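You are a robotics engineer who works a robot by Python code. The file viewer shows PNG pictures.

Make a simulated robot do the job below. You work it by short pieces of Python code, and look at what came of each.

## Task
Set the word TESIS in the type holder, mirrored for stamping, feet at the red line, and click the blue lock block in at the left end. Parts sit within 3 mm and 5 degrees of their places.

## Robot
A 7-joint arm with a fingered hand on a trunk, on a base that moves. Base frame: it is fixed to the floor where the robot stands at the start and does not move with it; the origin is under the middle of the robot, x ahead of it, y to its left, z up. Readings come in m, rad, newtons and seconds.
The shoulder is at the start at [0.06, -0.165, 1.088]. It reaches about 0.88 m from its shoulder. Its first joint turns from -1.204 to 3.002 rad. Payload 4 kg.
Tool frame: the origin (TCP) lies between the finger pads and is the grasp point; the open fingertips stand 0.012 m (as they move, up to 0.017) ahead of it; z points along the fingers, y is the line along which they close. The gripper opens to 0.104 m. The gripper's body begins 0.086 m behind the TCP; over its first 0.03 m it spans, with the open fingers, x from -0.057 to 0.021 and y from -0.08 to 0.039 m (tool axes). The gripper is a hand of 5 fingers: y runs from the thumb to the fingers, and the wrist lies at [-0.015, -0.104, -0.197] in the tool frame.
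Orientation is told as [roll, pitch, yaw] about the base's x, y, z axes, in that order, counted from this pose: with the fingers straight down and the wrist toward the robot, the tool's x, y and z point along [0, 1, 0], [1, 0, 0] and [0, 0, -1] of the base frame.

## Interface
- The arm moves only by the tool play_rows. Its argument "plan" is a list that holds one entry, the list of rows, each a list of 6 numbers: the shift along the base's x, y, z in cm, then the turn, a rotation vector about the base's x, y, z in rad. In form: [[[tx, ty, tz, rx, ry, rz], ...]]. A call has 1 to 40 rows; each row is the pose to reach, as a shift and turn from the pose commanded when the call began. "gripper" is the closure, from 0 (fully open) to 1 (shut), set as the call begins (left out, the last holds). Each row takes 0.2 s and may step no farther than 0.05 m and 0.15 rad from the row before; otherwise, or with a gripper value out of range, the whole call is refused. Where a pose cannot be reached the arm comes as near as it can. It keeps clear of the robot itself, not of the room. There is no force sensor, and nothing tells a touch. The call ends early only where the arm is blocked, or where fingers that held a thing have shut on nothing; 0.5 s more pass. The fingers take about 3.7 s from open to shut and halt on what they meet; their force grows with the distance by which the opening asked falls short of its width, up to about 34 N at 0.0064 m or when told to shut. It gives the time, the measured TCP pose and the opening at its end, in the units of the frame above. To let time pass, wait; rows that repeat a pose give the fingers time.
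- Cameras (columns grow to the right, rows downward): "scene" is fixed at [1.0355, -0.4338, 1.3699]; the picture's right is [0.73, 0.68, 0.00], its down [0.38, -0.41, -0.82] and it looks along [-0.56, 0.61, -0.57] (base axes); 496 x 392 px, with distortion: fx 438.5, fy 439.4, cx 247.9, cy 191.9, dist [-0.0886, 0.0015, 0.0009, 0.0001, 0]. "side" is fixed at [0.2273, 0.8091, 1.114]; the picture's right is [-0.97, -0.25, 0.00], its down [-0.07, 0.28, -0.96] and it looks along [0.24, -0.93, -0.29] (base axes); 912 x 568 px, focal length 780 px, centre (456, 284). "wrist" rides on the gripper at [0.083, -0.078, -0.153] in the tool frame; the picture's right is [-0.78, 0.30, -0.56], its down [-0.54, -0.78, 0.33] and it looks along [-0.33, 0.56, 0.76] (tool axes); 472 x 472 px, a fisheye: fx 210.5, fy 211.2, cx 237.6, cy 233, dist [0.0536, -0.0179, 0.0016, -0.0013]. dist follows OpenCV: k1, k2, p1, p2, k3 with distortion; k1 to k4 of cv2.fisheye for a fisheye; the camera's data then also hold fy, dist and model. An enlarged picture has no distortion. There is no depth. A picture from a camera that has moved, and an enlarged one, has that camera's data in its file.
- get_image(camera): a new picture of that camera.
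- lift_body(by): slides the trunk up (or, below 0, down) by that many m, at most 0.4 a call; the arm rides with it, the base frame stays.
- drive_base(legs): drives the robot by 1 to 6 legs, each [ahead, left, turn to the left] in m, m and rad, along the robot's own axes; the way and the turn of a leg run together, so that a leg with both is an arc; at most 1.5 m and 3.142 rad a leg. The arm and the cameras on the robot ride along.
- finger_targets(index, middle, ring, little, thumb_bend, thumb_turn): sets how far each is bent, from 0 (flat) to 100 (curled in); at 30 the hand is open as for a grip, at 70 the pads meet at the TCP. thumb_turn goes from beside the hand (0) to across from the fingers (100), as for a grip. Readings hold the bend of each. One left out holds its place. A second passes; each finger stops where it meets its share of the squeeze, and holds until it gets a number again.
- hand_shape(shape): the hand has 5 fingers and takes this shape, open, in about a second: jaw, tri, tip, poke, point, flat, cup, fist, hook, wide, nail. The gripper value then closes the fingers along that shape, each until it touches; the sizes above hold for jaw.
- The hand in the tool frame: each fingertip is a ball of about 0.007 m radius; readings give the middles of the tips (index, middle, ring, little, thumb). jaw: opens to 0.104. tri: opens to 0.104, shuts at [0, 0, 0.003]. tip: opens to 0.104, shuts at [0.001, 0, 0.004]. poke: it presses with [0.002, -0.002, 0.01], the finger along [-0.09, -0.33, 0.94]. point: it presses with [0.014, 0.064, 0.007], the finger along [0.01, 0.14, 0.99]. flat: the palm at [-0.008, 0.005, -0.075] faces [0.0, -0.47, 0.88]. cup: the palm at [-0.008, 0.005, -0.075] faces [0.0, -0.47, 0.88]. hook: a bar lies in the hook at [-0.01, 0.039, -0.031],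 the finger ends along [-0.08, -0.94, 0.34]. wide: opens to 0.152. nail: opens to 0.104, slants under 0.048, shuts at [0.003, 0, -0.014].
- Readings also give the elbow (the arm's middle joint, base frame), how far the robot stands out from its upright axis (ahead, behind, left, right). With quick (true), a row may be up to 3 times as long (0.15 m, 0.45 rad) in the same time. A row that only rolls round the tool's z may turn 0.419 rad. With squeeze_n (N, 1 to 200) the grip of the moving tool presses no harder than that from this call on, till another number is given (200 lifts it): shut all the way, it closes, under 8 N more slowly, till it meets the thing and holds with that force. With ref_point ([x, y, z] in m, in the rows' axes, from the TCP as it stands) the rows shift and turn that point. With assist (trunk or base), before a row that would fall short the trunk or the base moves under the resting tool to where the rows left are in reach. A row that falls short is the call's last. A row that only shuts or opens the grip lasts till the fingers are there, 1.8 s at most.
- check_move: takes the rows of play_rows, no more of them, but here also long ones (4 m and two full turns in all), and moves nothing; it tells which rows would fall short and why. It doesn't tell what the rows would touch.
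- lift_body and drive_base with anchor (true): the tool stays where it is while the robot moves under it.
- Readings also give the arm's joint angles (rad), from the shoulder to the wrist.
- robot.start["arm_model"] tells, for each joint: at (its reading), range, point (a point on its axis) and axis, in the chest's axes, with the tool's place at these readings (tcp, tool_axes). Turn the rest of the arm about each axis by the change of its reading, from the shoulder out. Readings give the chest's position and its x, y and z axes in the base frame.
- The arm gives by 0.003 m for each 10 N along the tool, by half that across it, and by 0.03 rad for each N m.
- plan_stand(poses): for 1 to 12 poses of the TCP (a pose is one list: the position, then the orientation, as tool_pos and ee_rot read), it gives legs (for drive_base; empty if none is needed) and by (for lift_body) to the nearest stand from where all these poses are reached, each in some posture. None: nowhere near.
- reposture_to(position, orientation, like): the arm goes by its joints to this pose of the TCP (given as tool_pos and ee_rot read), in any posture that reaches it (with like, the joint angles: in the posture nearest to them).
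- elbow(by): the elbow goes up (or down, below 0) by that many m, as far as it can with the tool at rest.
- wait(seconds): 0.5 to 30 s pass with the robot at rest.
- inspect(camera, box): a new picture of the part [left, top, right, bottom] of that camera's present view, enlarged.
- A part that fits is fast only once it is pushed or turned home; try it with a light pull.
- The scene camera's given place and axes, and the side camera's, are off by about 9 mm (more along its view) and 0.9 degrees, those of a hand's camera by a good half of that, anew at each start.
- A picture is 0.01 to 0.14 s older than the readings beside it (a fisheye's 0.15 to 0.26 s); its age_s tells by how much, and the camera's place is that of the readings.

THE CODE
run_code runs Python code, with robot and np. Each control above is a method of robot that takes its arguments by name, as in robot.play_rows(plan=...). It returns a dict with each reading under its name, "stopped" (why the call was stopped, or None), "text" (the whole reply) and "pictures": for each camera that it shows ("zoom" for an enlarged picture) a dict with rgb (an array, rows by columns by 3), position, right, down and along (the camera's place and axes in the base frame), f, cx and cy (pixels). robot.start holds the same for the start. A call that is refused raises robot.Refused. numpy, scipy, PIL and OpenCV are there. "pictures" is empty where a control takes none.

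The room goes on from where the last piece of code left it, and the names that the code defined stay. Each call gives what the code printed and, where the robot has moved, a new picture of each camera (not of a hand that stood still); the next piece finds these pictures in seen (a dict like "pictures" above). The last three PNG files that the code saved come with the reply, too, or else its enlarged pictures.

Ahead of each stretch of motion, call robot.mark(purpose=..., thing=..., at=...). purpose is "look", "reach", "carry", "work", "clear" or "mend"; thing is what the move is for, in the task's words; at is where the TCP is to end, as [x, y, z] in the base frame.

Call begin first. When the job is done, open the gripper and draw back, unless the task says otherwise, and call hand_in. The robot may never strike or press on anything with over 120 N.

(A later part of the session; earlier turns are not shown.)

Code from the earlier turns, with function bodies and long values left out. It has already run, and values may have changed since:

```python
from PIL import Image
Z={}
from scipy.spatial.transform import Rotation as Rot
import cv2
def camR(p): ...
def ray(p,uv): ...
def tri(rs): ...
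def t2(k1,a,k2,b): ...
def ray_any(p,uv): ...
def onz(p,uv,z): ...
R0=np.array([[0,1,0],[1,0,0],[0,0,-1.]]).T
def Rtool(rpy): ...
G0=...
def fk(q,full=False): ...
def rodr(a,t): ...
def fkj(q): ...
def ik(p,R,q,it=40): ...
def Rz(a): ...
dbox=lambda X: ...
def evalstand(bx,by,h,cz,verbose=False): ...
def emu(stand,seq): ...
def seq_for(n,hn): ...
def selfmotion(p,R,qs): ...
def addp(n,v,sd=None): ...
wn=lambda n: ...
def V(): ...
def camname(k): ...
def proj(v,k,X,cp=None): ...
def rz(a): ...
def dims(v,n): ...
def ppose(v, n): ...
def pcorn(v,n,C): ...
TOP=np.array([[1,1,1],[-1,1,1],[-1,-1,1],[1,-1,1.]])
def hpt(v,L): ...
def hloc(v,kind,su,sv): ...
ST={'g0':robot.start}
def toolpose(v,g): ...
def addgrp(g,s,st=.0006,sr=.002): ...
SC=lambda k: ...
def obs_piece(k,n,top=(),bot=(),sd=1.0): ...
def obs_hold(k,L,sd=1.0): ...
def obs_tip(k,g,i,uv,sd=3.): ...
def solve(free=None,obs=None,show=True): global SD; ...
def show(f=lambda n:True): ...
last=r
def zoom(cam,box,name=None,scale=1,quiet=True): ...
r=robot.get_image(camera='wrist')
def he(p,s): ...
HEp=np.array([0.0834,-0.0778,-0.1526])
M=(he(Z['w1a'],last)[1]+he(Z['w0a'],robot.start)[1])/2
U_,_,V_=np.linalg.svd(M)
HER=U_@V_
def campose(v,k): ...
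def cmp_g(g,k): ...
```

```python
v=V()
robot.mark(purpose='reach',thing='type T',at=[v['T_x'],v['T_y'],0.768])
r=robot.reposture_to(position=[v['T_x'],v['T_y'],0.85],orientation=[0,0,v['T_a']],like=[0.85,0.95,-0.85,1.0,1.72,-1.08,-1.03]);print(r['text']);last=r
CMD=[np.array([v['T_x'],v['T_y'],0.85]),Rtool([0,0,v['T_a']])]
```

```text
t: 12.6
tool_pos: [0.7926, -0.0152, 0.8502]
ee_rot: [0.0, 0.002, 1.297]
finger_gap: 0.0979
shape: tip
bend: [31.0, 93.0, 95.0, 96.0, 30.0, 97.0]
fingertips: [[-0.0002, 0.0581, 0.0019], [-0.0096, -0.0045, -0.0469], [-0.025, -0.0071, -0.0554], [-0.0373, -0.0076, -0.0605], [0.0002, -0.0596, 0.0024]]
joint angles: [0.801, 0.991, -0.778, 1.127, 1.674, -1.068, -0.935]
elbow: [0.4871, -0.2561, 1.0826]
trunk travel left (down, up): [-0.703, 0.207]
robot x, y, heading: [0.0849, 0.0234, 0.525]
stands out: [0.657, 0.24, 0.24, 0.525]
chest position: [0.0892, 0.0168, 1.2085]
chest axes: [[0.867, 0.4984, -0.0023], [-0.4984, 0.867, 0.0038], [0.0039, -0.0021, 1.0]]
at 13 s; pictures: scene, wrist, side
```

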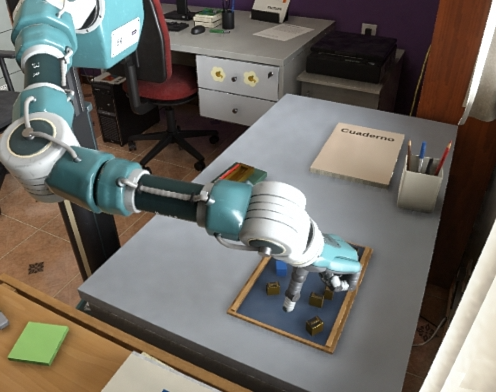

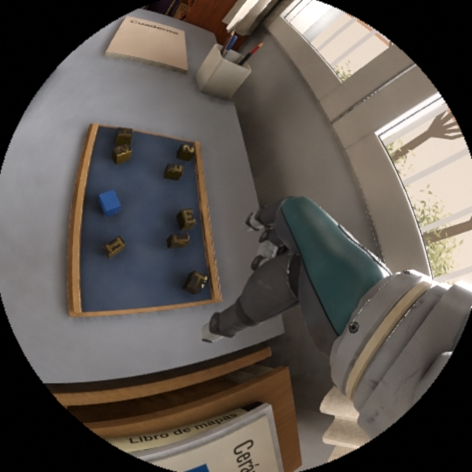

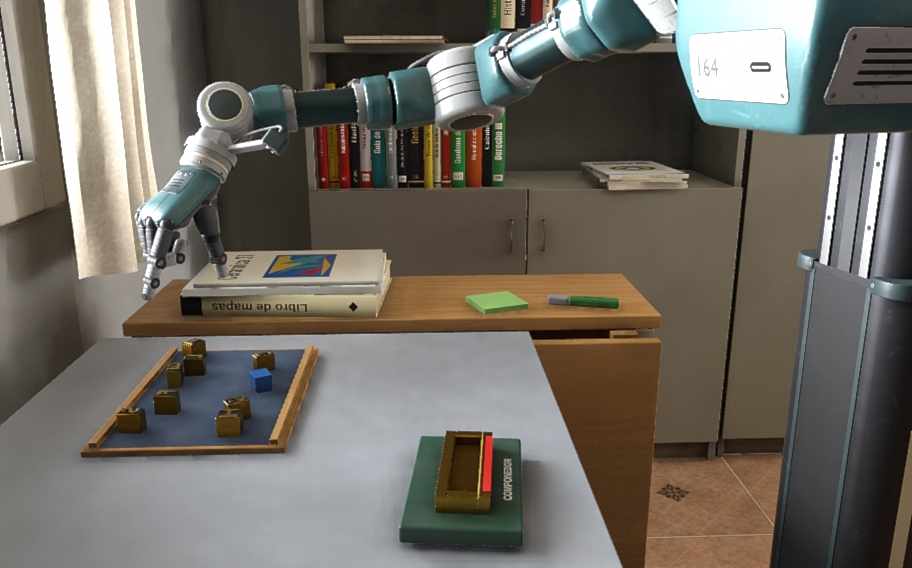

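```python
def newgrp(g):
    p=robot.get_image(camera='wrist')['pictures']['wrist']
    s=dict(last);s.pop('pictures',None)
    R1=Rtool(s['ee_rot']);R2=camR(p)@HER.T
    R=Rot.from_matrix([R1,R2]).mean().as_matrix()
    pc=np.array(p['position'])-R2@HEp
    print('cam-vs-reading',(pc-s['tool_pos'])*1e3,(np.array(p['position'])-R1@HEp-s['tool_pos'])*1e3,Rot.from_matrix(R2@R1.T).as_rotvec()*1e3,'cmd-vs-reading',(CMD[0]-s['tool_pos'])*1e3,Rot.from_matrix(CMD[1]@R1.T).as_rotvec()*1e3)
    s['raw']=(s['tool_pos'],s['ee_rot']);s['cmd']=(CMD[0].copy(),CMD[1].copy())
    s['tool_pos']=list(.6*np.array(s['tool_pos'])+.4*(np.array(p['position'])-R@HEp));s['ee_rot']=list(Rot.from_matrix(R@R0.T).as_euler('xyz'))
    addgrp(g,s,.0005,.0012)
newgrp('g2')
Z['w2a']=zoom('wrist',[92,180,217,305],'a.png',2);Z['w2a']['grp']='g2'
Z['sd_g2']=zoom('side',[110,225,262,320],'b.png',1)
Z['sc_g2']=zoom('scene',[275,268,365,338],'c.png',2)
def chk(seq):
    rows=[list((np.array(s[:3])-CMD[0])*100)+list(Rot.from_matrix(Rtool([0,0,np.radians(s[3])])@CMD[1].T).as_rotvec()) for s in seq]
    return robot.check_move(plan=[rows])['text'].split('\n')[0]
v=V()
for n in ('T','E','S1','I','S2','B'):G0[n]=(v[n+'_x'],v[n+'_y'],np.degrees(v[n+'_a']))
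print(chk(seq_for('T','h1')+seq_for('E','h1')+seq_for('S2','h1')))
print(chk(seq_for('I','h1')+seq_for('S1','h2')+seq_for('B','h2')))
```

```text
cam-vs-reading [ 1.8616 -1.2046 -0.8006] [ 1.7471 -1.1423 -0.8553] [-0.2714 -0.6795 -0.2057] cmd-vs-reading [ 0.6135 -0.6387 -0.2   ] [ 1.9248 -0.5432 -2.4786]
every row is in reach
every row is in reach
at 16 s; pictures: scene, wrist, side, a.png, b.png, c.png
```

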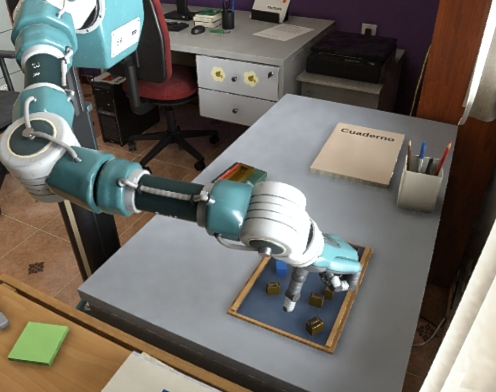

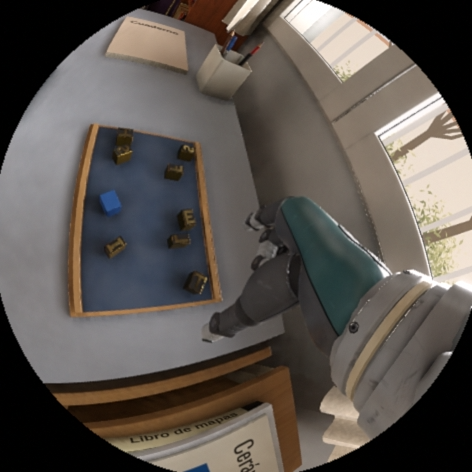

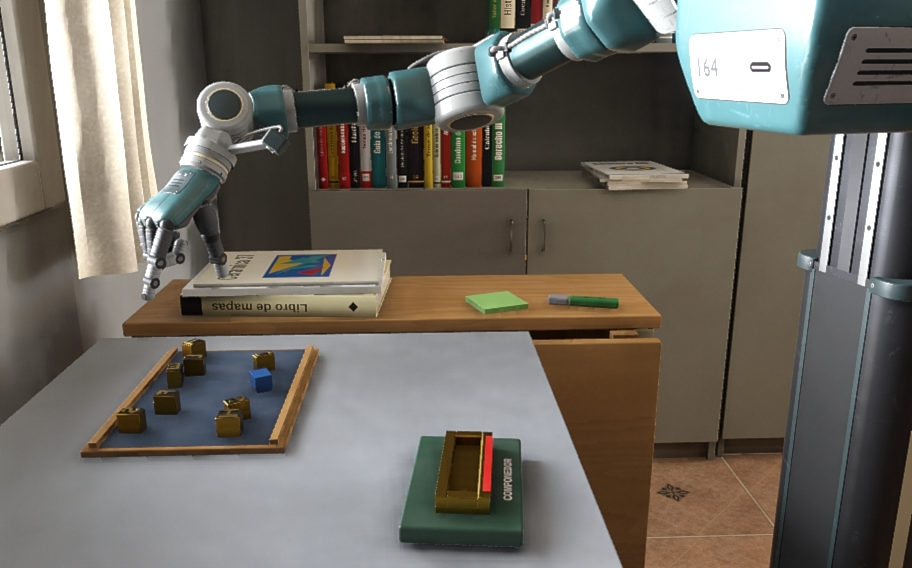

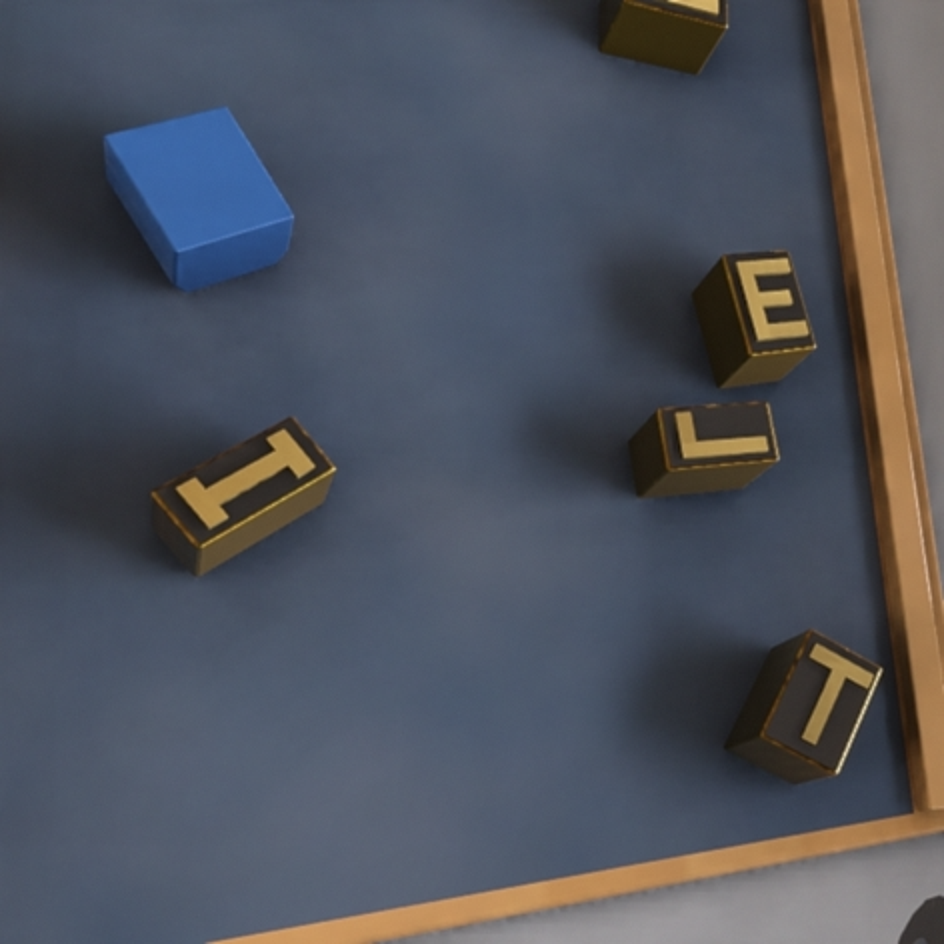

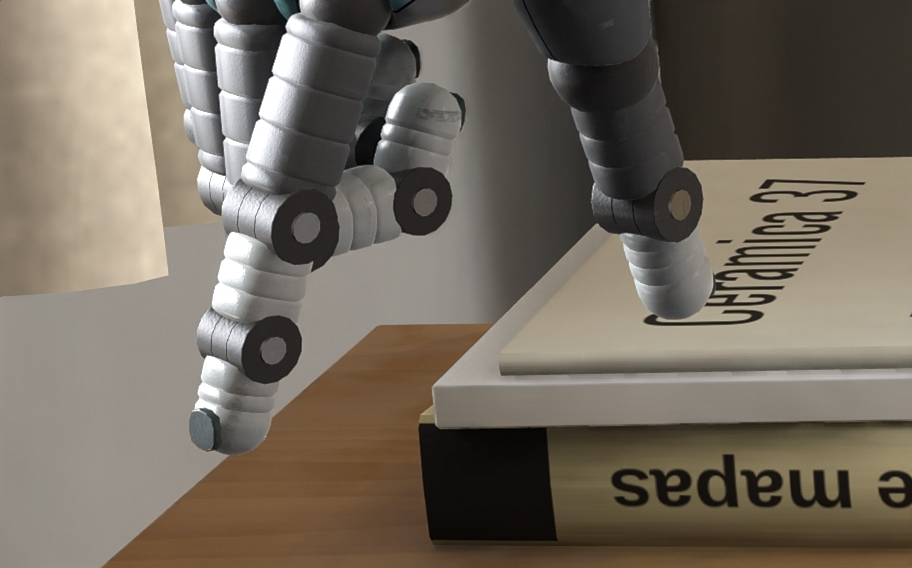

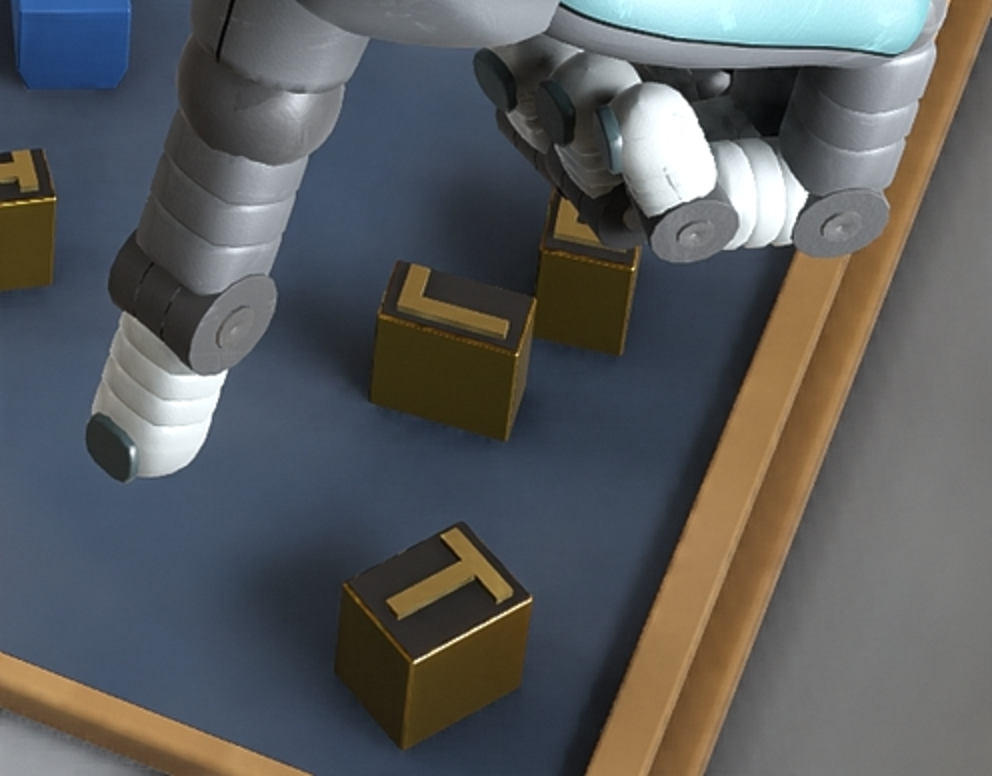

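```python
obs_tip('sc_g2','g2',4,(152,421),2);obs_tip('sd_g2','g2',4,(676,286),3);obs_tip('sd_g2','g2',0,(232,419),3)
for n,t,b in [('E',[(722,254),(788,250),(816,347),(749,355)],[(692,292),(720,389),(781,380)]),('L',[(658,407),(769,402),(779,460),(668,467)],[(628,441),(638,497),(741,489)]),('T',[(811,629),(884,669),(837,774),(762,736)],[(724,746),(794,784)]),('I',[(151,493),(293,416),(337,468),(197,547)],[(197,576),(325,500)]),('B',[(104,136),(227,107),(294,216),(176,252)],[])]:
    obs_piece('w2a',n,t,b,.8)
solve();show()
v=V()
def go(way,gripper=None,squeeze=None,pr=True,**kw):
    """way: list of (pos,R) one per row"""
    global last
    rows=[list((np.array(p)-CMD[0])*100)+list(Rot.from_matrix(R@CMD[1].T).as_rotvec()) for p,R in way]
    a=dict(plan=[rows],**kw)
    if gripper is not None:a['gripper']=float(gripper)
    if squeeze is not None:a['squeeze_n']=squeeze
    r=robot.play_rows(**a);last=r
    CMD[0]=np.array(way[-1][0],float);CMD[1]=way[-1][1]
    if r['stopped']:print('STOPPED',r['text'])
    elif pr:print({k:r[k] for k in('t','tool_pos','ee_rot','finger_gap','joint angles','elbow','chest position')},'tips',r['fingertips'][0],r['fingertips'][4],'cmd',CMD[0],[l for l in r['text'].split('\n') if l.split(':')[0] not in robot.start])
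    return r
def sm(s): return s*s*(3-2*s)
def line(p,R,n,p0=None,R0_=None):
    p0=CMD[0] if p0 is None else p0;Ra=CMD[1] if R0_ is None else R0_
    w=Rot.from_matrix(R@Ra.T).as_rotvec()
    return [(p0+(np.array(p)-p0)*sm(i/n),Rot.from_rotvec(w*sm(i/n)).as_matrix()@Ra) for i in range(1,n+1)]
r=go(line([v['T_x'],v['T_y'],0.793],Rtool([0,0,v['T_a']]),11),gripper=0.62)
```

```text
T/sc_t2 0.3; T/sd_t1 0.8; E/sc_t2 0.5; E/sd_t1 1.8; I/sc_t2 0.3; I/sd_t1 0.7; L/sc_t2 0.4; L/sd_t1 1.4; B/sc_t3 0.4; B/sd_t1 0.6; S1/sc_t1 0.4; S1/sd_t1 0.4; F/sc_t1 0.4; F/sd_t1 0.9; S2/sc_t1 0.5; S2/sd_t2 0.9; H/sc_t1 0.4; H/sd_t2 1.6; F/w0a 0.6; E/w0a 0.6; L/w0a 0.7; T/w0a 0.8; I/w0a 0.6; B/w0a 0.6; H/w0b 1.0; S1/w0b 0.5; S2/w0b 0.6; hold/sc_hold 0.5; hold/sd_hold 0.7; tip4/sd_hand2 [1.9 0.5]; tip0/sd_hand2 [1.  1.2]; tip0/sc_hand [1.8 1.7]; tip1/sc_hand [-3.6 -0.5]; tip2/sc_hand [-3.3  4.2]; tip4/w0c [ 2.  -1.5]; tip0/w0c [-1.5 -0.4]; tip1/w0c [0.7 1.2]; tip2/w0c [-0.1  1.9]; tip4/sc_g1 [0.6 0.3]; tip0/sc_g1 [ 1.2 -2.3]; tip4/sd_g1 [-1.4  5.7]; tip0/sd_g1 [-2.  -3.4]; tip4/w1c [ 3. -3.]; tip0/w1c [ 2.3 -1.1]; H/w1a 0.3; S1/w1a 0.8; S2/w1a 0.9; F/w1a 0.5; E/w1a 0.6; L/w1a 0.6; T/w1a 0.8; I/w1a 0.4; B/w1a 0.4; hold/w1b 1.0; tip4/sc_g2 [-1.2 -0.3]; tip4/sd_g2 [0.4 1.3]; tip0/sd_g2 [ 2.1 -1.3]; E/w2a 0.5; L/w2a 0.5; T/w2a 0.5; I/w2a 0.5; B/w2a 0.2
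scene_t0 3.37±1.21; scene_r0 -0.47±0.05°; scene_t1 1.67±0.74; scene_r1 -0.85±0.09°; scene_t2 -7.97±1.08; scene_r2 0.09±0.07°; side_t0 -1.02±1.84; side_r0 0.73±0.03°; side_t1 0.03±0.71; side_r1 -0.10±0.10°; side_t2 -6.94±1.52; side_r2 0.01±0.04°; wrist_t0 8.99±0.49; wrist_r0 -0.31±0.10°; wrist_t1 -2.14±0.54; wrist_r1 -0.49±0.10°; wrist_t2 -8.12±0.45; wrist_r2 0.10±0.10°; T_x 792.09±0.49; T_y -14.94±0.51; T_a 74.19±0.29°; w_T 17.34±0.14; E_x 764.73±0.52; E_y 67.84±0.54; E_a -63.22±0.30°; w_E 15.54±0.13; S1_x 646.25±0.54; S1_y 132.74±0.55; S1_a 49.67±0.36°; w_S 14.46±0.12; I_x 684.11±0.44; I_y 1.65±0.46; I_a 51.34±0.32°; w_I 11.37±0.15; S2_x 737.70±0.62; S2_y 185.21±0.62; S2_a 12.88±0.34°; B_x 660.44±0.47; B_y 53.76±0.49; B_a -45.86±0.30°; w_B 19.76±0.14; L_x 760.12±0.49; L_y 34.09±0.51; L_a 21.53±0.33°; w_L 12.83±0.16; F_x 728.47±0.57; F_y 137.46±0.57; F_a 12.95±0.34°; w_F 13.68±0.16; H_x 635.97±0.58; H_y 165.59±0.58; H_a 19.80±0.32°; w_H 18.53±0.19; len 23.56±0.06; lenB 23.54±0.18; hgt 21.38±0.07; hgtB 19.22±0.12; ztray 748.35±0.55; h_x 374.62±0.75; h_y 211.55±0.82; h_a 10.81±0.11°; h_z 775.96±0.55; h_W 44.59±0.12; h_L 117.70±0.28; h_H 15.74±0.14; s_W 24.34±0.13; s_L 98.32±0.24; s_D 9.96±0.12; ch 1.25±0.12; red_w 6.04±0.12; g0_t0 0.21±0.53; g0_r0 -0.00±0.08°; g0_t1 0.31±0.52; g0_r1 0.08±0.08°; g0_t2 0.48±0.43; g0_r2 -0.01±0.07°; g1_t0 -0.63±0.42; g1_r0 0.03±0.08°; g1_t1 0.04±0.44; g1_r1 0.03±0.08°; g1_t2 -0.27±0.43; g1_r2 -0.01±0.07°; g2_t0 0.26±0.42; g2_r0 -0.02±0.06°; g2_t1 -0.25±0.44; g2_r1 0.01±0.06°; g2_t2 -0.15±0.40; g2_r2 0.01±0.06°
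{'t': 20.3, 'tool_pos': [0.7924, -0.0142, 0.7937], 'ee_rot': [0.0, 0.002, 1.297], 'finger_gap': 0.0389, 'joint angles': [0.738, 0.918, -0.768, 1.018, 1.679, -1.004, -1.044], 'elbow': [0.485, -0.2434, 1.059], 'chest position': [0.0893, 0.0169, 1.2085]} tips [-0.0003, 0.0272, 0.004] [0.0001, -0.0281, 0.0022] cmd [ 0.7921 -0.0149  0.793 ] ["joints allow a turn about the tool's z of: [3.142, -0.524]"]
at 20 s; pictures: scene, wrist, side
```

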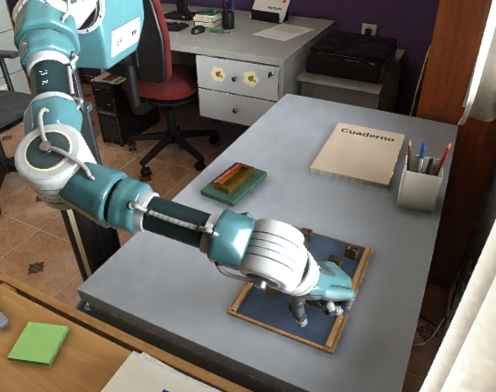

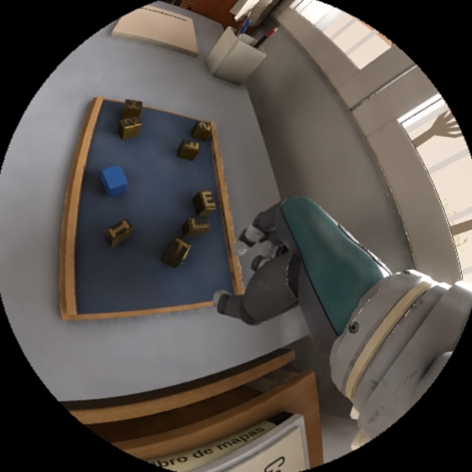

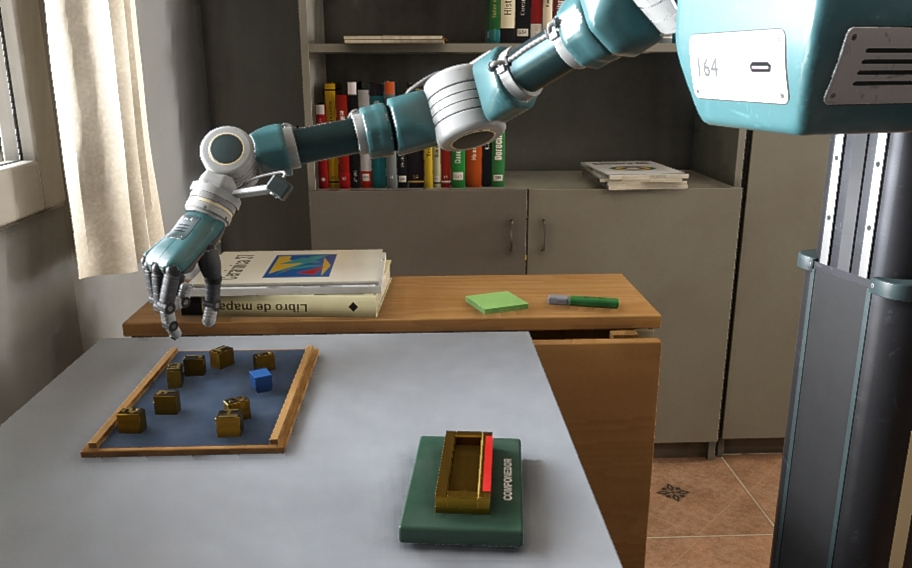

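```python
newgrp('g3')
Z['w3a']=zoom('wrist',[95,160,225,290],'a.png',2);Z['w3a']['grp']='g3'
Z['sd_g3']=zoom('side',[135,300,287,395],'b.png',1)
Z['w3b']=zoom('wrist',[155,210,270,325],'c.png',2);Z['w3b']['grp']='g3'
print(last['text'])
```

```text
cam-vs-reading [ 1.4897 -2.6056 -0.4826] [ 1.4471 -2.4423 -0.4553] [-0.4843  0.0212 -0.8819] cmd-vs-reading [-0.3149 -0.7424 -0.7   ] [ 1.9249 -0.5429 -2.1773]
t: 20.3
tool_pos: [0.7924, -0.0142, 0.7937]
ee_rot: [0.0, 0.002, 1.297]
finger_gap: 0.0389
shape: tip
bend: [55.0, 93.0, 95.0, 96.0, 56.0, 100.0]
fingertips: [[-0.0003, 0.0272, 0.004], [-0.0096, -0.0045, -0.0469], [-0.025, -0.0071, -0.0554], [-0.0362, -0.008, -0.0623], [0.0001, -0.0281, 0.0022]]
joint angles: [0.738, 0.918, -0.768, 1.018, 1.679, -1.004, -1.044]
elbow: [0.485, -0.2434, 1.059]
joints allow a turn about the tool's z of: [3.142, -0.524]
trunk travel left (down, up): [-0.703, 0.207]
robot x, y, heading: [0.0849, 0.0234, 0.525]
stands out: [0.656, 0.24, 0.24, 0.526]
chest position: [0.0893, 0.0169, 1.2085]
chest axes: [[0.8669, 0.4984, -0.0024], [-0.4984, 0.8669, 0.0037], [0.004, -0.002, 1.0]]
at 20 s; pictures: a.png, b.png, c.png
```

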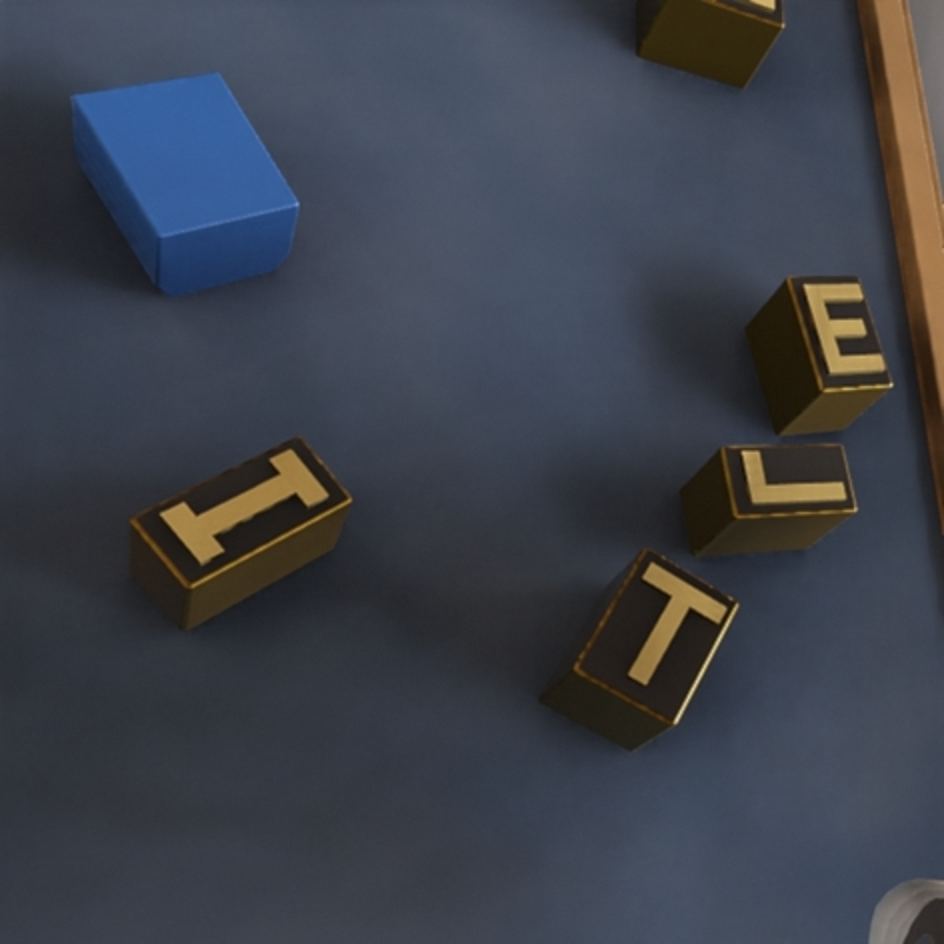

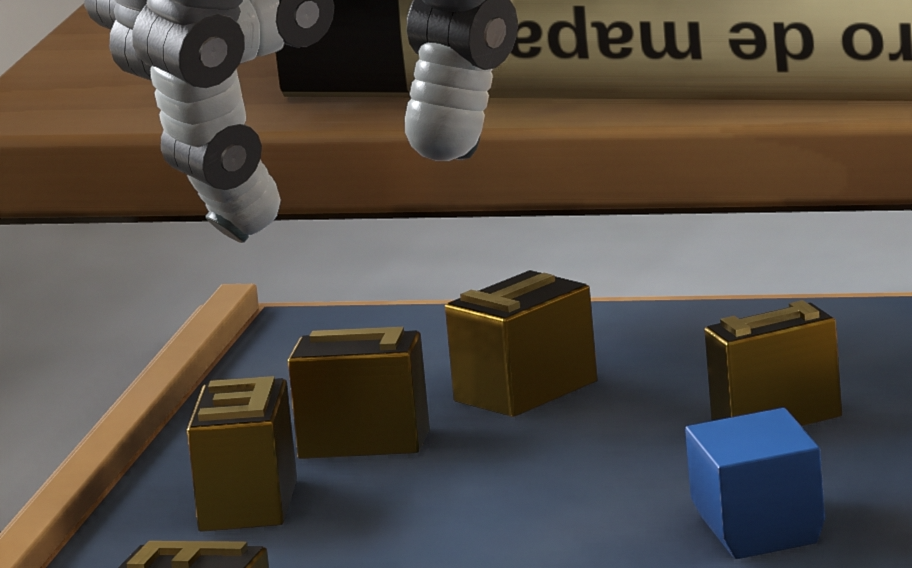

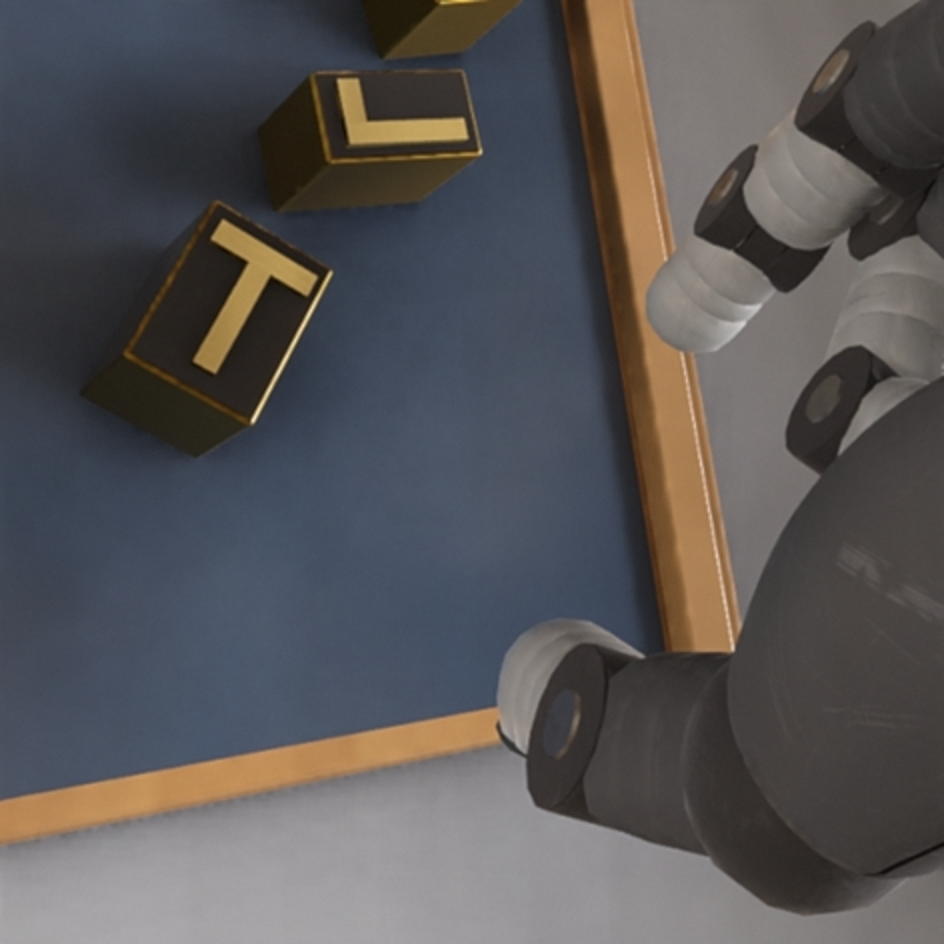

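```python
def back(v,k,uv,z):
    o,R=campose(v,k);p=Z[k];uv=np.array(uv,float)/SC(k);d=R@np.array([(uv[0]-p['cx'])/p['f'],(uv[1]-p['cy'])/p['f'],1]);return o+d*(z-o[2])/d[2]
v=V();tT=[(646,547),(740,603),(675,726),(574,669)]
X=np.mean([back(v,'w3a',u,v['ztray']+v['hgt']) for u in tT],0)
addp('T2_x',X[0]);addp('T2_y',X[1]);addp('T2_a',v['T_a'])
for n,t,b in [('T2',tT,[(539,699),(631,751)]),('E',[(789,277),(858,277),(894,386),(822,391)],[(744,329),(776,435),(843,431)]),('L',[(722,446),(843,444),(858,511),(735,518)],[(680,492),(694,557),(810,548)]),('I',[(130,519),(301,435),(353,499),(188,588)],[(185,631),(336,548)]),('B',[(70,96),(220,73),(299,205),(161,236)],[])]:
    obs_piece('w3a',n,t,b,.8)
obs_piece('w3b','T2',[(216,200),(334,270),(251,426),(123,355)],[(80,392),(196,458)],.8)
obs_piece('sd_g3','T2',[(445,305),(531,270),(589,285),(502,320)],[(453,400),(512,416),(598,379)],1.2)
obs_tip('sd_g3','g3',4,(443,125),3);obs_tip('sd_g3','g3',0,(244,200),3);obs_tip('w3b','g3',0,(697,303),2)
solve(show=False);show(lambda n:n[0]!='g' or n[1]=='3')
def boxdist(v,n,X):
    o,R=ppose(v,n);l=(np.array(X)[:2]-o[:2])@R[:2,:2];d=np.abs(l)-dims(v,n)[:2]/2-.00015
    return np.linalg.norm(np.maximum(d,0))+min(d.max(),0)
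v=V()
for n in ('T2','E'):
  o,R=ppose(v,n);print(n,'L corners in its frame',((pcorn(v,'L',TOP)-o)@R)[:,:2]*1e3)
  for off in (0,.002,.004):
    print(off,[round(boxdist(v,'L',o+R@np.array([d,off,0]))*1e3,1) for d in (.019,.021,.023,.025,.027)])
```

```text
scene_t0 3.29±1.14; scene_r0 -0.46±0.04°; scene_t1 1.95±0.71; scene_r1 -0.82±0.09°; scene_t2 -8.74±0.98; scene_r2 0.11±0.06°; side_t0 -1.77±1.71; side_r0 0.73±0.03°; side_t1 0.08±0.63; side_r1 -0.07±0.10°; side_t2 -7.53±1.36; side_r2 0.02±0.04°; wrist_t0 9.06±0.40; wrist_r0 -0.34±0.09°; wrist_t1 -2.37±0.46; wrist_r1 -0.47±0.08°; wrist_t2 -8.47±0.38; wrist_r2 0.10±0.09°; T_x 792.61±0.39; T_y -15.12±0.41; T_a 74.16±0.29°; w_T 17.45±0.09; E_x 765.25±0.41; E_y 67.73±0.42; E_a -63.32±0.27°; w_E 15.56±0.12; S1_x 646.75±0.46; S1_y 132.77±0.46; S1_a 49.64±0.36°; w_S 14.47±0.12; I_x 684.57±0.36; I_y 1.59±0.38; I_a 51.32±0.26°; w_I 11.46±0.12; S2_x 738.30±0.52; S2_y 185.20±0.50; S2_a 12.83±0.33°; B_x 660.90±0.39; B_y 53.75±0.41; B_a -45.92±0.26°; w_B 19.77±0.12; L_x 760.67±0.39; L_y 33.96±0.40; L_a 21.73±0.29°; w_L 12.91±0.13; F_x 729.04±0.47; F_y 137.43±0.46; F_a 12.90±0.34°; w_F 13.69±0.16; H_x 636.47±0.49; H_y 165.66±0.49; H_a 19.76±0.32°; w_H 18.55±0.19; len 23.60±0.05; lenB 23.58±0.15; hgt 21.38±0.06; hgtB 19.23±0.12; ztray 748.30±0.44; h_x 374.96±0.67; h_y 211.86±0.78; h_a 10.77±0.10°; h_z 775.91±0.46; h_W 44.62±0.11; h_L 117.77±0.26; h_H 15.74±0.14; s_W 24.35±0.13; s_L 98.38±0.23; s_D 9.97±0.12; ch 1.25±0.12; red_w 6.04±0.12; g3_t0 -0.62±0.33; g3_r0 0.02±0.06°; g3_t1 0.16±0.34; g3_r1 0.00±0.06°; g3_t2 0.08±0.35; g3_r2 0.03±0.05°; T2_x 743.83±0.37; T2_y -0.23±0.39; T2_a 73.65±0.27°
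T2 L corners in its frame [[ 49.9052 -11.8379]
 [ 35.3508   6.7358]
 [ 25.1887  -1.2272]
 [ 39.743  -19.801 ]]
0 [np.float64(6.1), np.float64(4.2), np.float64(2.3), np.float64(0.9), np.float64(-0.3)]
0.002 [np.float64(6.8), np.float64(5.1), np.float64(3.7), np.float64(2.5), np.float64(1.3)]
0.004 [np.float64(7.9), np.float64(6.5), np.float64(5.3), np.float64(4.1), np.float64(2.8)]
E L corners in its frame [[ 22.7032  -6.9488]
 [ 20.67   -30.4579]
 [ 33.5324 -31.5703]
 [ 35.5656  -8.0612]]
0 [np.float64(7.7), np.float64(7.0), np.float64(6.8), np.float64(7.0), np.float64(7.1)]
0.002 [np.float64(9.5), np.float64(8.9), np.float64(8.8), np.float64(9.0), np.float64(9.1)]
0.004 [np.float64(11.4), np.float64(10.9), np.float64(10.8), np.float64(11.0), np.float64(11.1)]
at 20 s; pictures: none, as the robot has not moved
```

```python
v=V();aT=np.degrees(v['T2_a']);ah=np.degrees(v['h_a']);hT=hpt(v,[0,-.039,0])[0]
for d in (-90,90):
    s=[(v['T2_x'],v['T2_y'],.80,aT+d),(v['T2_x'],v['T2_y'],.767,aT+d),(v['T2_x'],v['T2_y'],.83,aT+d),(hT[0],hT[1],.83,ah+d),(hT[0],hT[1],.785,ah+d),(hT[0],hT[1],.83,ah+d)]
    print(d,chk(s+seq_for('E','h1')+seq_for('S2','h1')))
Rb=np.array(last['chest axes']).T;o=np.array(last['chest position'])
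for X,a in (((hT[0],hT[1],.786),ah-90),((v['T2_x'],v['T2_y'],.767),aT-90)):
    L=selfmotion(Rb.T@(np.array(X)-o),Rb.T@Rtool([0,0,np.radians(a)]),np.array([0,0,-.7,2,-.6,-1.5,2.3]))
    for q,P in L[::4]:print('   ',np.round(q,2),np.round(Rb@P[3]+o,3))
    print()
o,R=ppose(v,'T2')
for sg in(1,-1):print([round(boxdist(v,n,o+R@np.array([0,sg*.028,0]))*1e3,1) for n in('L','I','E')])
```

```text
-90 would fall short: row 4, 5, 6, 7 (row 4: joint 6, 7 at its end (1 is at the shoulder); short by 0.129 m and 0.349 rad; another posture of the arm reaches the last pose; with assist the robot looks for a place from which the rows are in reach)
90 would fall short: row 1, 2, 3 (row 1: joint 4 at its end (1 is at the shoulder); short by 0.006 m and 0.262 rad; another posture of the arm reaches the last pose; with assist the robot looks for a place from which the rows are in reach)
    [-0.09 -0.4  -0.38  1.78 -1.18 -2.01  1.85] [0.142 0.022 0.898]

    [ 0.62 -0.39  0.94  1.56 -0.69 -1.01 -0.04] [0.331 0.104 0.954]
    [ 0.47 -0.26  0.69  1.56 -0.58 -1.13  0.14] [0.324 0.054 0.92 ]
    [ 0.36 -0.1   0.46  1.56 -0.46 -1.23  0.34] [ 0.326 -0.005  0.897]
    [ 0.29  0.09  0.24  1.56 -0.32 -1.31  0.55] [ 0.339 -0.068  0.89 ]
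    [ 0.26  0.29  0.03  1.56 -0.16 -1.36  0.76] [ 0.36  -0.128  0.899]
    [ 0.28  0.49 -0.19  1.56 -0.   -1.38  0.98] [ 0.387 -0.179  0.924]
    [ 0.35  0.67 -0.43  1.56  0.15 -1.36  1.18] [ 0.418 -0.217  0.96 ]
    [ 0.47  0.82 -0.7   1.56  0.28 -1.33  1.36] [ 0.447 -0.239  1.   ]
    [ 0.64  0.92 -0.98  1.56  0.39 -1.27  1.51] [ 0.472 -0.248  1.038]
    [ 0.84  0.97 -1.28  1.56  0.48 -1.22  1.65] [ 0.493 -0.248  1.074]
    [ 1.05  0.99 -1.59  1.56  0.55 -1.15  1.76] [ 0.51  -0.242  1.107]
    [ 1.26  0.97 -1.89  1.56  0.62 -1.08  1.88] [ 0.525 -0.229  1.139]
    [ 1.46  0.91 -2.19  1.56  0.69 -1.    2.01] [ 0.539 -0.208  1.172]
    [ 1.63  0.8  -2.47  1.56  0.76 -0.89  2.15] [ 0.551 -0.176  1.206]

[np.float64(38.4), np.float64(20.3), np.float64(65.3)]
[np.float64(36.2), np.float64(75.6), np.float64(62.0)]
at 20 s; pictures: scene, wrist, side
```

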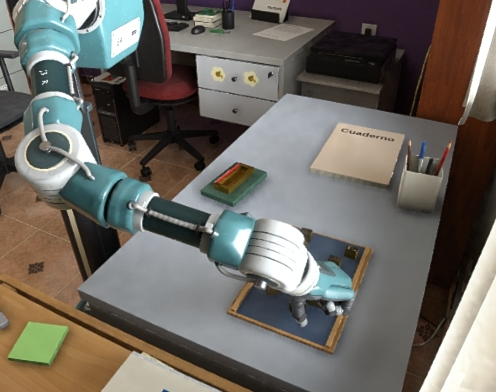

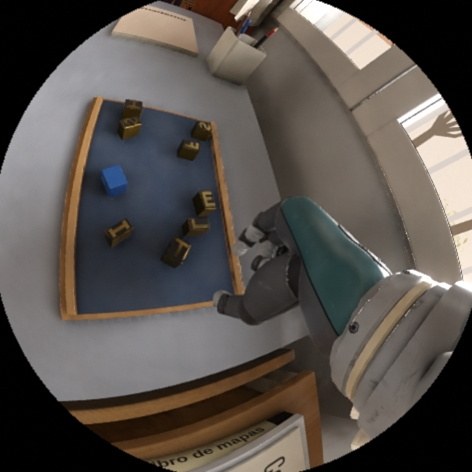

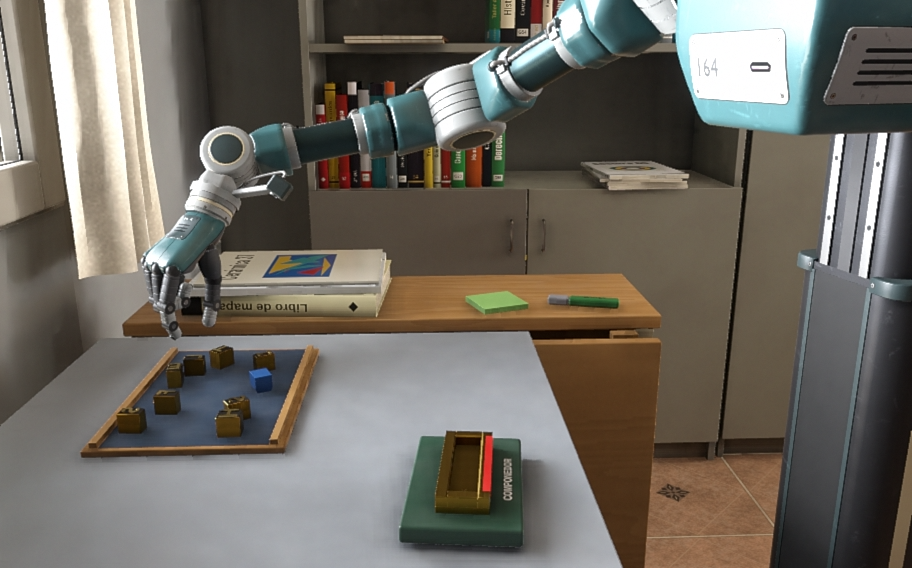

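```python
def RT(a,tilt=0): return Rtool([0,0,np.radians(a)])@Rot.from_euler('y',np.radians(tilt)).as_matrix()
def chk2(seq):
    rows=[list((np.array(p)-CMD[0])*100)+list(Rot.from_matrix(R@CMD[1].T).as_rotvec()) for p,R in seq]
    return robot.check_move(plan=[rows])['text'].split('\n')[0][:150]
for d in (-90,90):
  for tilt in (-15,0,15,30,-30):
    for dz in ((0,.08,.16) if d<0 else (0,-.08,-.16)):
        za,zb=(0,dz) if d<0 else (dz,0)
        s=[((v['T2_x'],v['T2_y'],z-za),RT(aT+d,tilt)) for z in(.8,.767,.83)]+[((hT[0],hT[1],z-zb),RT(ah+d,tilt)) for z in (.83,.785,.83)]
        print(d,tilt,dz,chk2(s))
print(RT(0,15))
```

```text
-90 -15 0 would fall short: row 4, 5, 6 (row 4: joint 6, 7 at its end (1 is at the shoulder); short by 0.085 m and 0.227 rad; another posture of the arm reaches
-90 -15 0.08 would fall short: row 4, 5, 6 (row 4: joint 6, 7 at its end (1 is at the shoulder); short by 0.064 m and 0.175 rad; another posture of the arm reaches
-90 -15 0.16 would fall short: row 4, 6 (row 4: joint 6, 7 at its end (1 is at the shoulder); short by 0.009 m and 0.017 rad; another posture of the arm reaches th
-90 0 0 would fall short: row 4, 5, 6 (row 4: joint 6, 7 at its end (1 is at the shoulder); short by 0.129 m and 0.349 rad; another posture of the arm reaches
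-90 0 0.08 would fall short: row 4, 5, 6 (row 4: joint 6, 7 at its end (1 is at the shoulder); short by 0.114 m and 0.314 rad; another posture of the arm reaches
-90 0 0.16 would fall short: row 4, 6 (row 4: the arm would meet the robot's body; short by 0.055 m and 0.14 rad; another posture of the arm reaches the last pos
-90 15 0 would fall short: row 4, 5, 6 (row 4: the arm would meet the robot's body; short by 0.098 m and 0.262 rad; another posture of the arm reaches the last
-90 15 0.08 would fall short: row 4, 5, 6 (row 4: the arm would meet the robot's body; short by 0.05 m and 0.14 rad; the last pose is in reach with the trunk move
-90 15 0.16 every row is in reach
-90 30 0 would fall short: row 4, 5, 6 (row 4: the arm would meet the robot's body; short by 0.039 m and 0.105 rad; the last pose is in reach with the trunk mo
-90 30 0.08 every row is in reach
-90 30 0.16 every row is in reach
-90 -30 0 every row is in reach
-90 -30 0.08 every row is in reach
-90 -30 0.16 every row is in reach
90 -15 0 every row is in reach
90 -15 -0.08 every row is in reach
90 -15 -0.16 every row is in reach
90 0 0 would fall short: row 1, 2, 3 (row 1: joint 4 at its end (1 is at the shoulder); short by 0.006 m and 0.262 rad; another posture of the arm reaches th
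90 0 -0.08 every row is in reach
90 0 -0.16 every row is in reach
90 15 0 would fall short: row 1, 2, 3 (row 1: joint 4 at its end (1 is at the shoulder); short by 0.025 m and 0.803 rad; another posture of the arm reaches th
90 15 -0.08 would fall short: row 1, 2, 3 (row 1: joint 4 at its end (1 is at the shoulder); short by 0.035 m and 0.576 rad; another posture of the arm reaches th
90 15 -0.16 every row is in reach
90 30 0 would fall short: row 1, 2, 3, 4 (row 1: the arm is stretched; short by 0.031 m and 1.03 rad; another posture of the arm reaches the last pose; with a
90 30 -0.08 would fall short: row 1, 2, 3, 4 (row 1: the arm is stretched; short by 0.054 m and 0.89 rad; another posture of the arm reaches the last pose; with a
90 30 -0.16 would fall short: row 1, 2, 3, 4 (row 1: joint 4 at its end (1 is at the shoulder); short by 0.084 m and 0.785 rad; another posture of the arm reaches
90 -30 0 every row is in reach
90 -30 -0.08 every row is in reach
90 -30 -0.16 every row is in reach
[[ 0.      1.      0.    ]
 [ 0.9659  0.      0.2588]
 [ 0.2588  0.     -0.9659]]
at 20 s; pictures: scene, wrist, side
```

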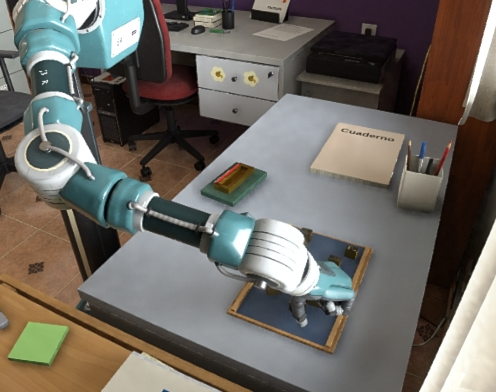

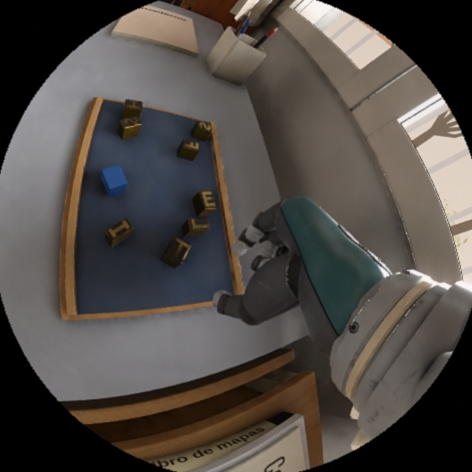

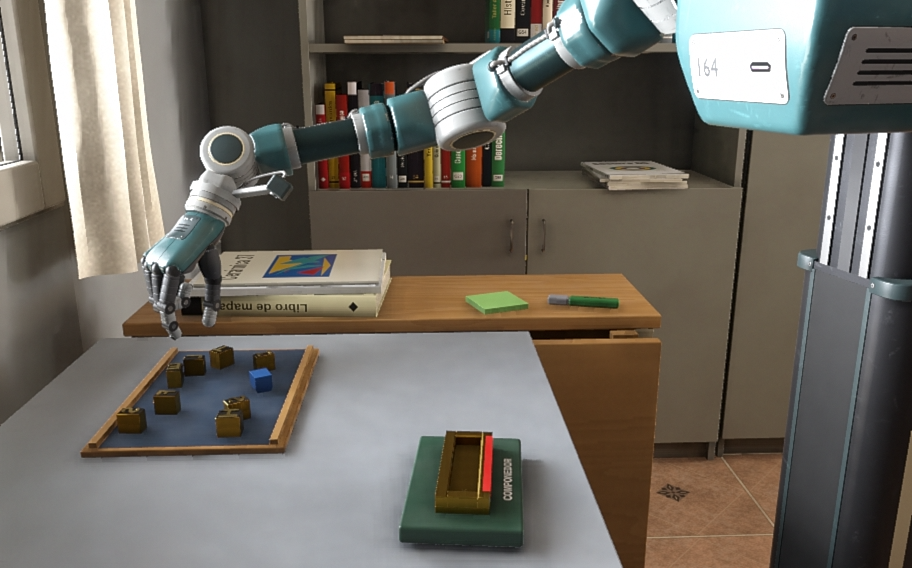

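```python
v=V();ztop=v['ztray']+v['hgt']+.0001
Rg=RT(aT+90,-20);pc=np.array([v['T2_x'],v['T2_y'],ztop-.004]);pg=pc-Rg[:,2]*.003
Rb=np.array(last['chest axes']).T;o=np.array(last['chest position'])
L=selfmotion(Rb.T@(pg-o),Rb.T@Rg,np.array([.7,.9,-.7,.7,1.7,-1.5,-2.2]))
for q,P in L[::5]:print('   ',np.round(q,2),np.round(Rb@P[3]+o,3),np.round(Rb@P[5]+o,3),np.round(Rb@P[6]+o,3))
xm=max((Rb@P[6]+o)[0] for q,P in L)
def arc(p1,R1,n,zc,f0=0.0,f1=0.75,up=.25,dn=.55):
    """smooth path: rise to zc, move/turn between fractions f0..f1, sink from dn on"""
    p0=CMD[0].copy();Ra=CMD[1];w=Rot.from_matrix(R1@Ra.T).as_rotvec();out=[]
    c=lambda s:sm(min(1,max(0,s)))
    for i in range(1,n+1):
        s=i/n;h=c((s-f0)/(f1-f0))
        p=p0+(np.array(p1)-p0)*h
        p[2]=p0[2]+(zc-p0[2])*c(s/up)+(p1[2]-zc)*c((s-dn)/(1-dn))
        out.append((p,Rot.from_rotvec(w*h).as_matrix()@Ra))
    return out
def steps(way):
    W=[(CMD[0],CMD[1])]+way
    return max(np.linalg.norm(a[0]-b[0]) for a,b in zip(W,W[1:])),max(Rot.from_matrix(a[1]@b[1].T).magnitude() for a,b in zip(W,W[1:]))
way=arc(pg,Rg,23,.795,0,.76,.25,.64);print(steps(way),xm);c=chk2(way);print(c)
if xm<.9 and c.startswith('every'):
    robot.mark(purpose='reach',thing='type T',at=list(pg))
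    r=go(way,gripper=.7)
```

```text
[ 0.99  0.36  0.68  0.34  0.05 -1.92 -3.  ] [ 0.521 -0.073  1.049] [ 0.829 -0.082  0.959] [ 0.801 -0.058  0.918]
    [ 0.96  0.41  0.35  0.34  0.41 -1.9  -2.94] [ 0.52  -0.085  1.047] [ 0.829 -0.082  0.959] [ 0.801 -0.058  0.918]
    [ 0.95  0.47  0.01  0.34  0.77 -1.87 -2.88] [ 0.521 -0.098  1.048] [ 0.829 -0.082  0.959] [ 0.801 -0.058  0.918]
    [ 0.96  0.52 -0.34  0.34  1.12 -1.82 -2.85] [ 0.523 -0.109  1.053] [ 0.829 -0.082  0.959] [ 0.801 -0.058  0.918]
    [ 0.99  0.57 -0.69  0.34  1.46 -1.76 -2.83] [ 0.527 -0.117  1.061] [ 0.829 -0.082  0.959] [ 0.801 -0.058  0.918]
    [ 1.04  0.61 -1.06  0.34  1.8  -1.71 -2.84] [ 0.531 -0.122  1.071] [ 0.829 -0.082  0.959] [ 0.801 -0.058  0.918]
    [ 1.11  0.62 -1.42  0.34  2.13 -1.65 -2.86] [ 0.536 -0.123  1.082] [ 0.829 -0.082  0.959] [ 0.801 -0.058  0.918]
    [ 1.18  0.62 -1.79  0.34  2.45 -1.61 -2.9 ] [ 0.54  -0.12   1.093] [ 0.829 -0.082  0.959] [ 0.801 -0.058  0.918]
    [ 1.24  0.6  -2.16  0.34  2.78 -1.58 -2.95] [ 0.544 -0.114  1.102] [ 0.829 -0.082  0.959] [ 0.801 -0.058  0.918]
(np.float64(0.004722895106735847), 0.13634833895091147) 0.8011733163506354
every row is in reach
{'t': 25.5, 'tool_pos': [0.7462, -0.0004, 0.7688], 'ee_rot': [-0.346, -0.002, 2.854], 'finger_gap': 0.0296, 'joint angles': [1.011, 0.6, -0.871, 0.367, 1.632, -1.735, -2.812], 'elbow': [0.5294, -0.1224, 1.0664], 'chest position': [0.0896, 0.0185, 1.2079]} tips [-0.001, 0.021, 0.0041] [-0.0007, -0.0235, 0.0026] cmd [ 0.7435 -0.0012  0.7686] ["joints allow a turn about the tool's z of: [2.094, -0.175]"]
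at 26 s; pictures: scene, wrist, side
```

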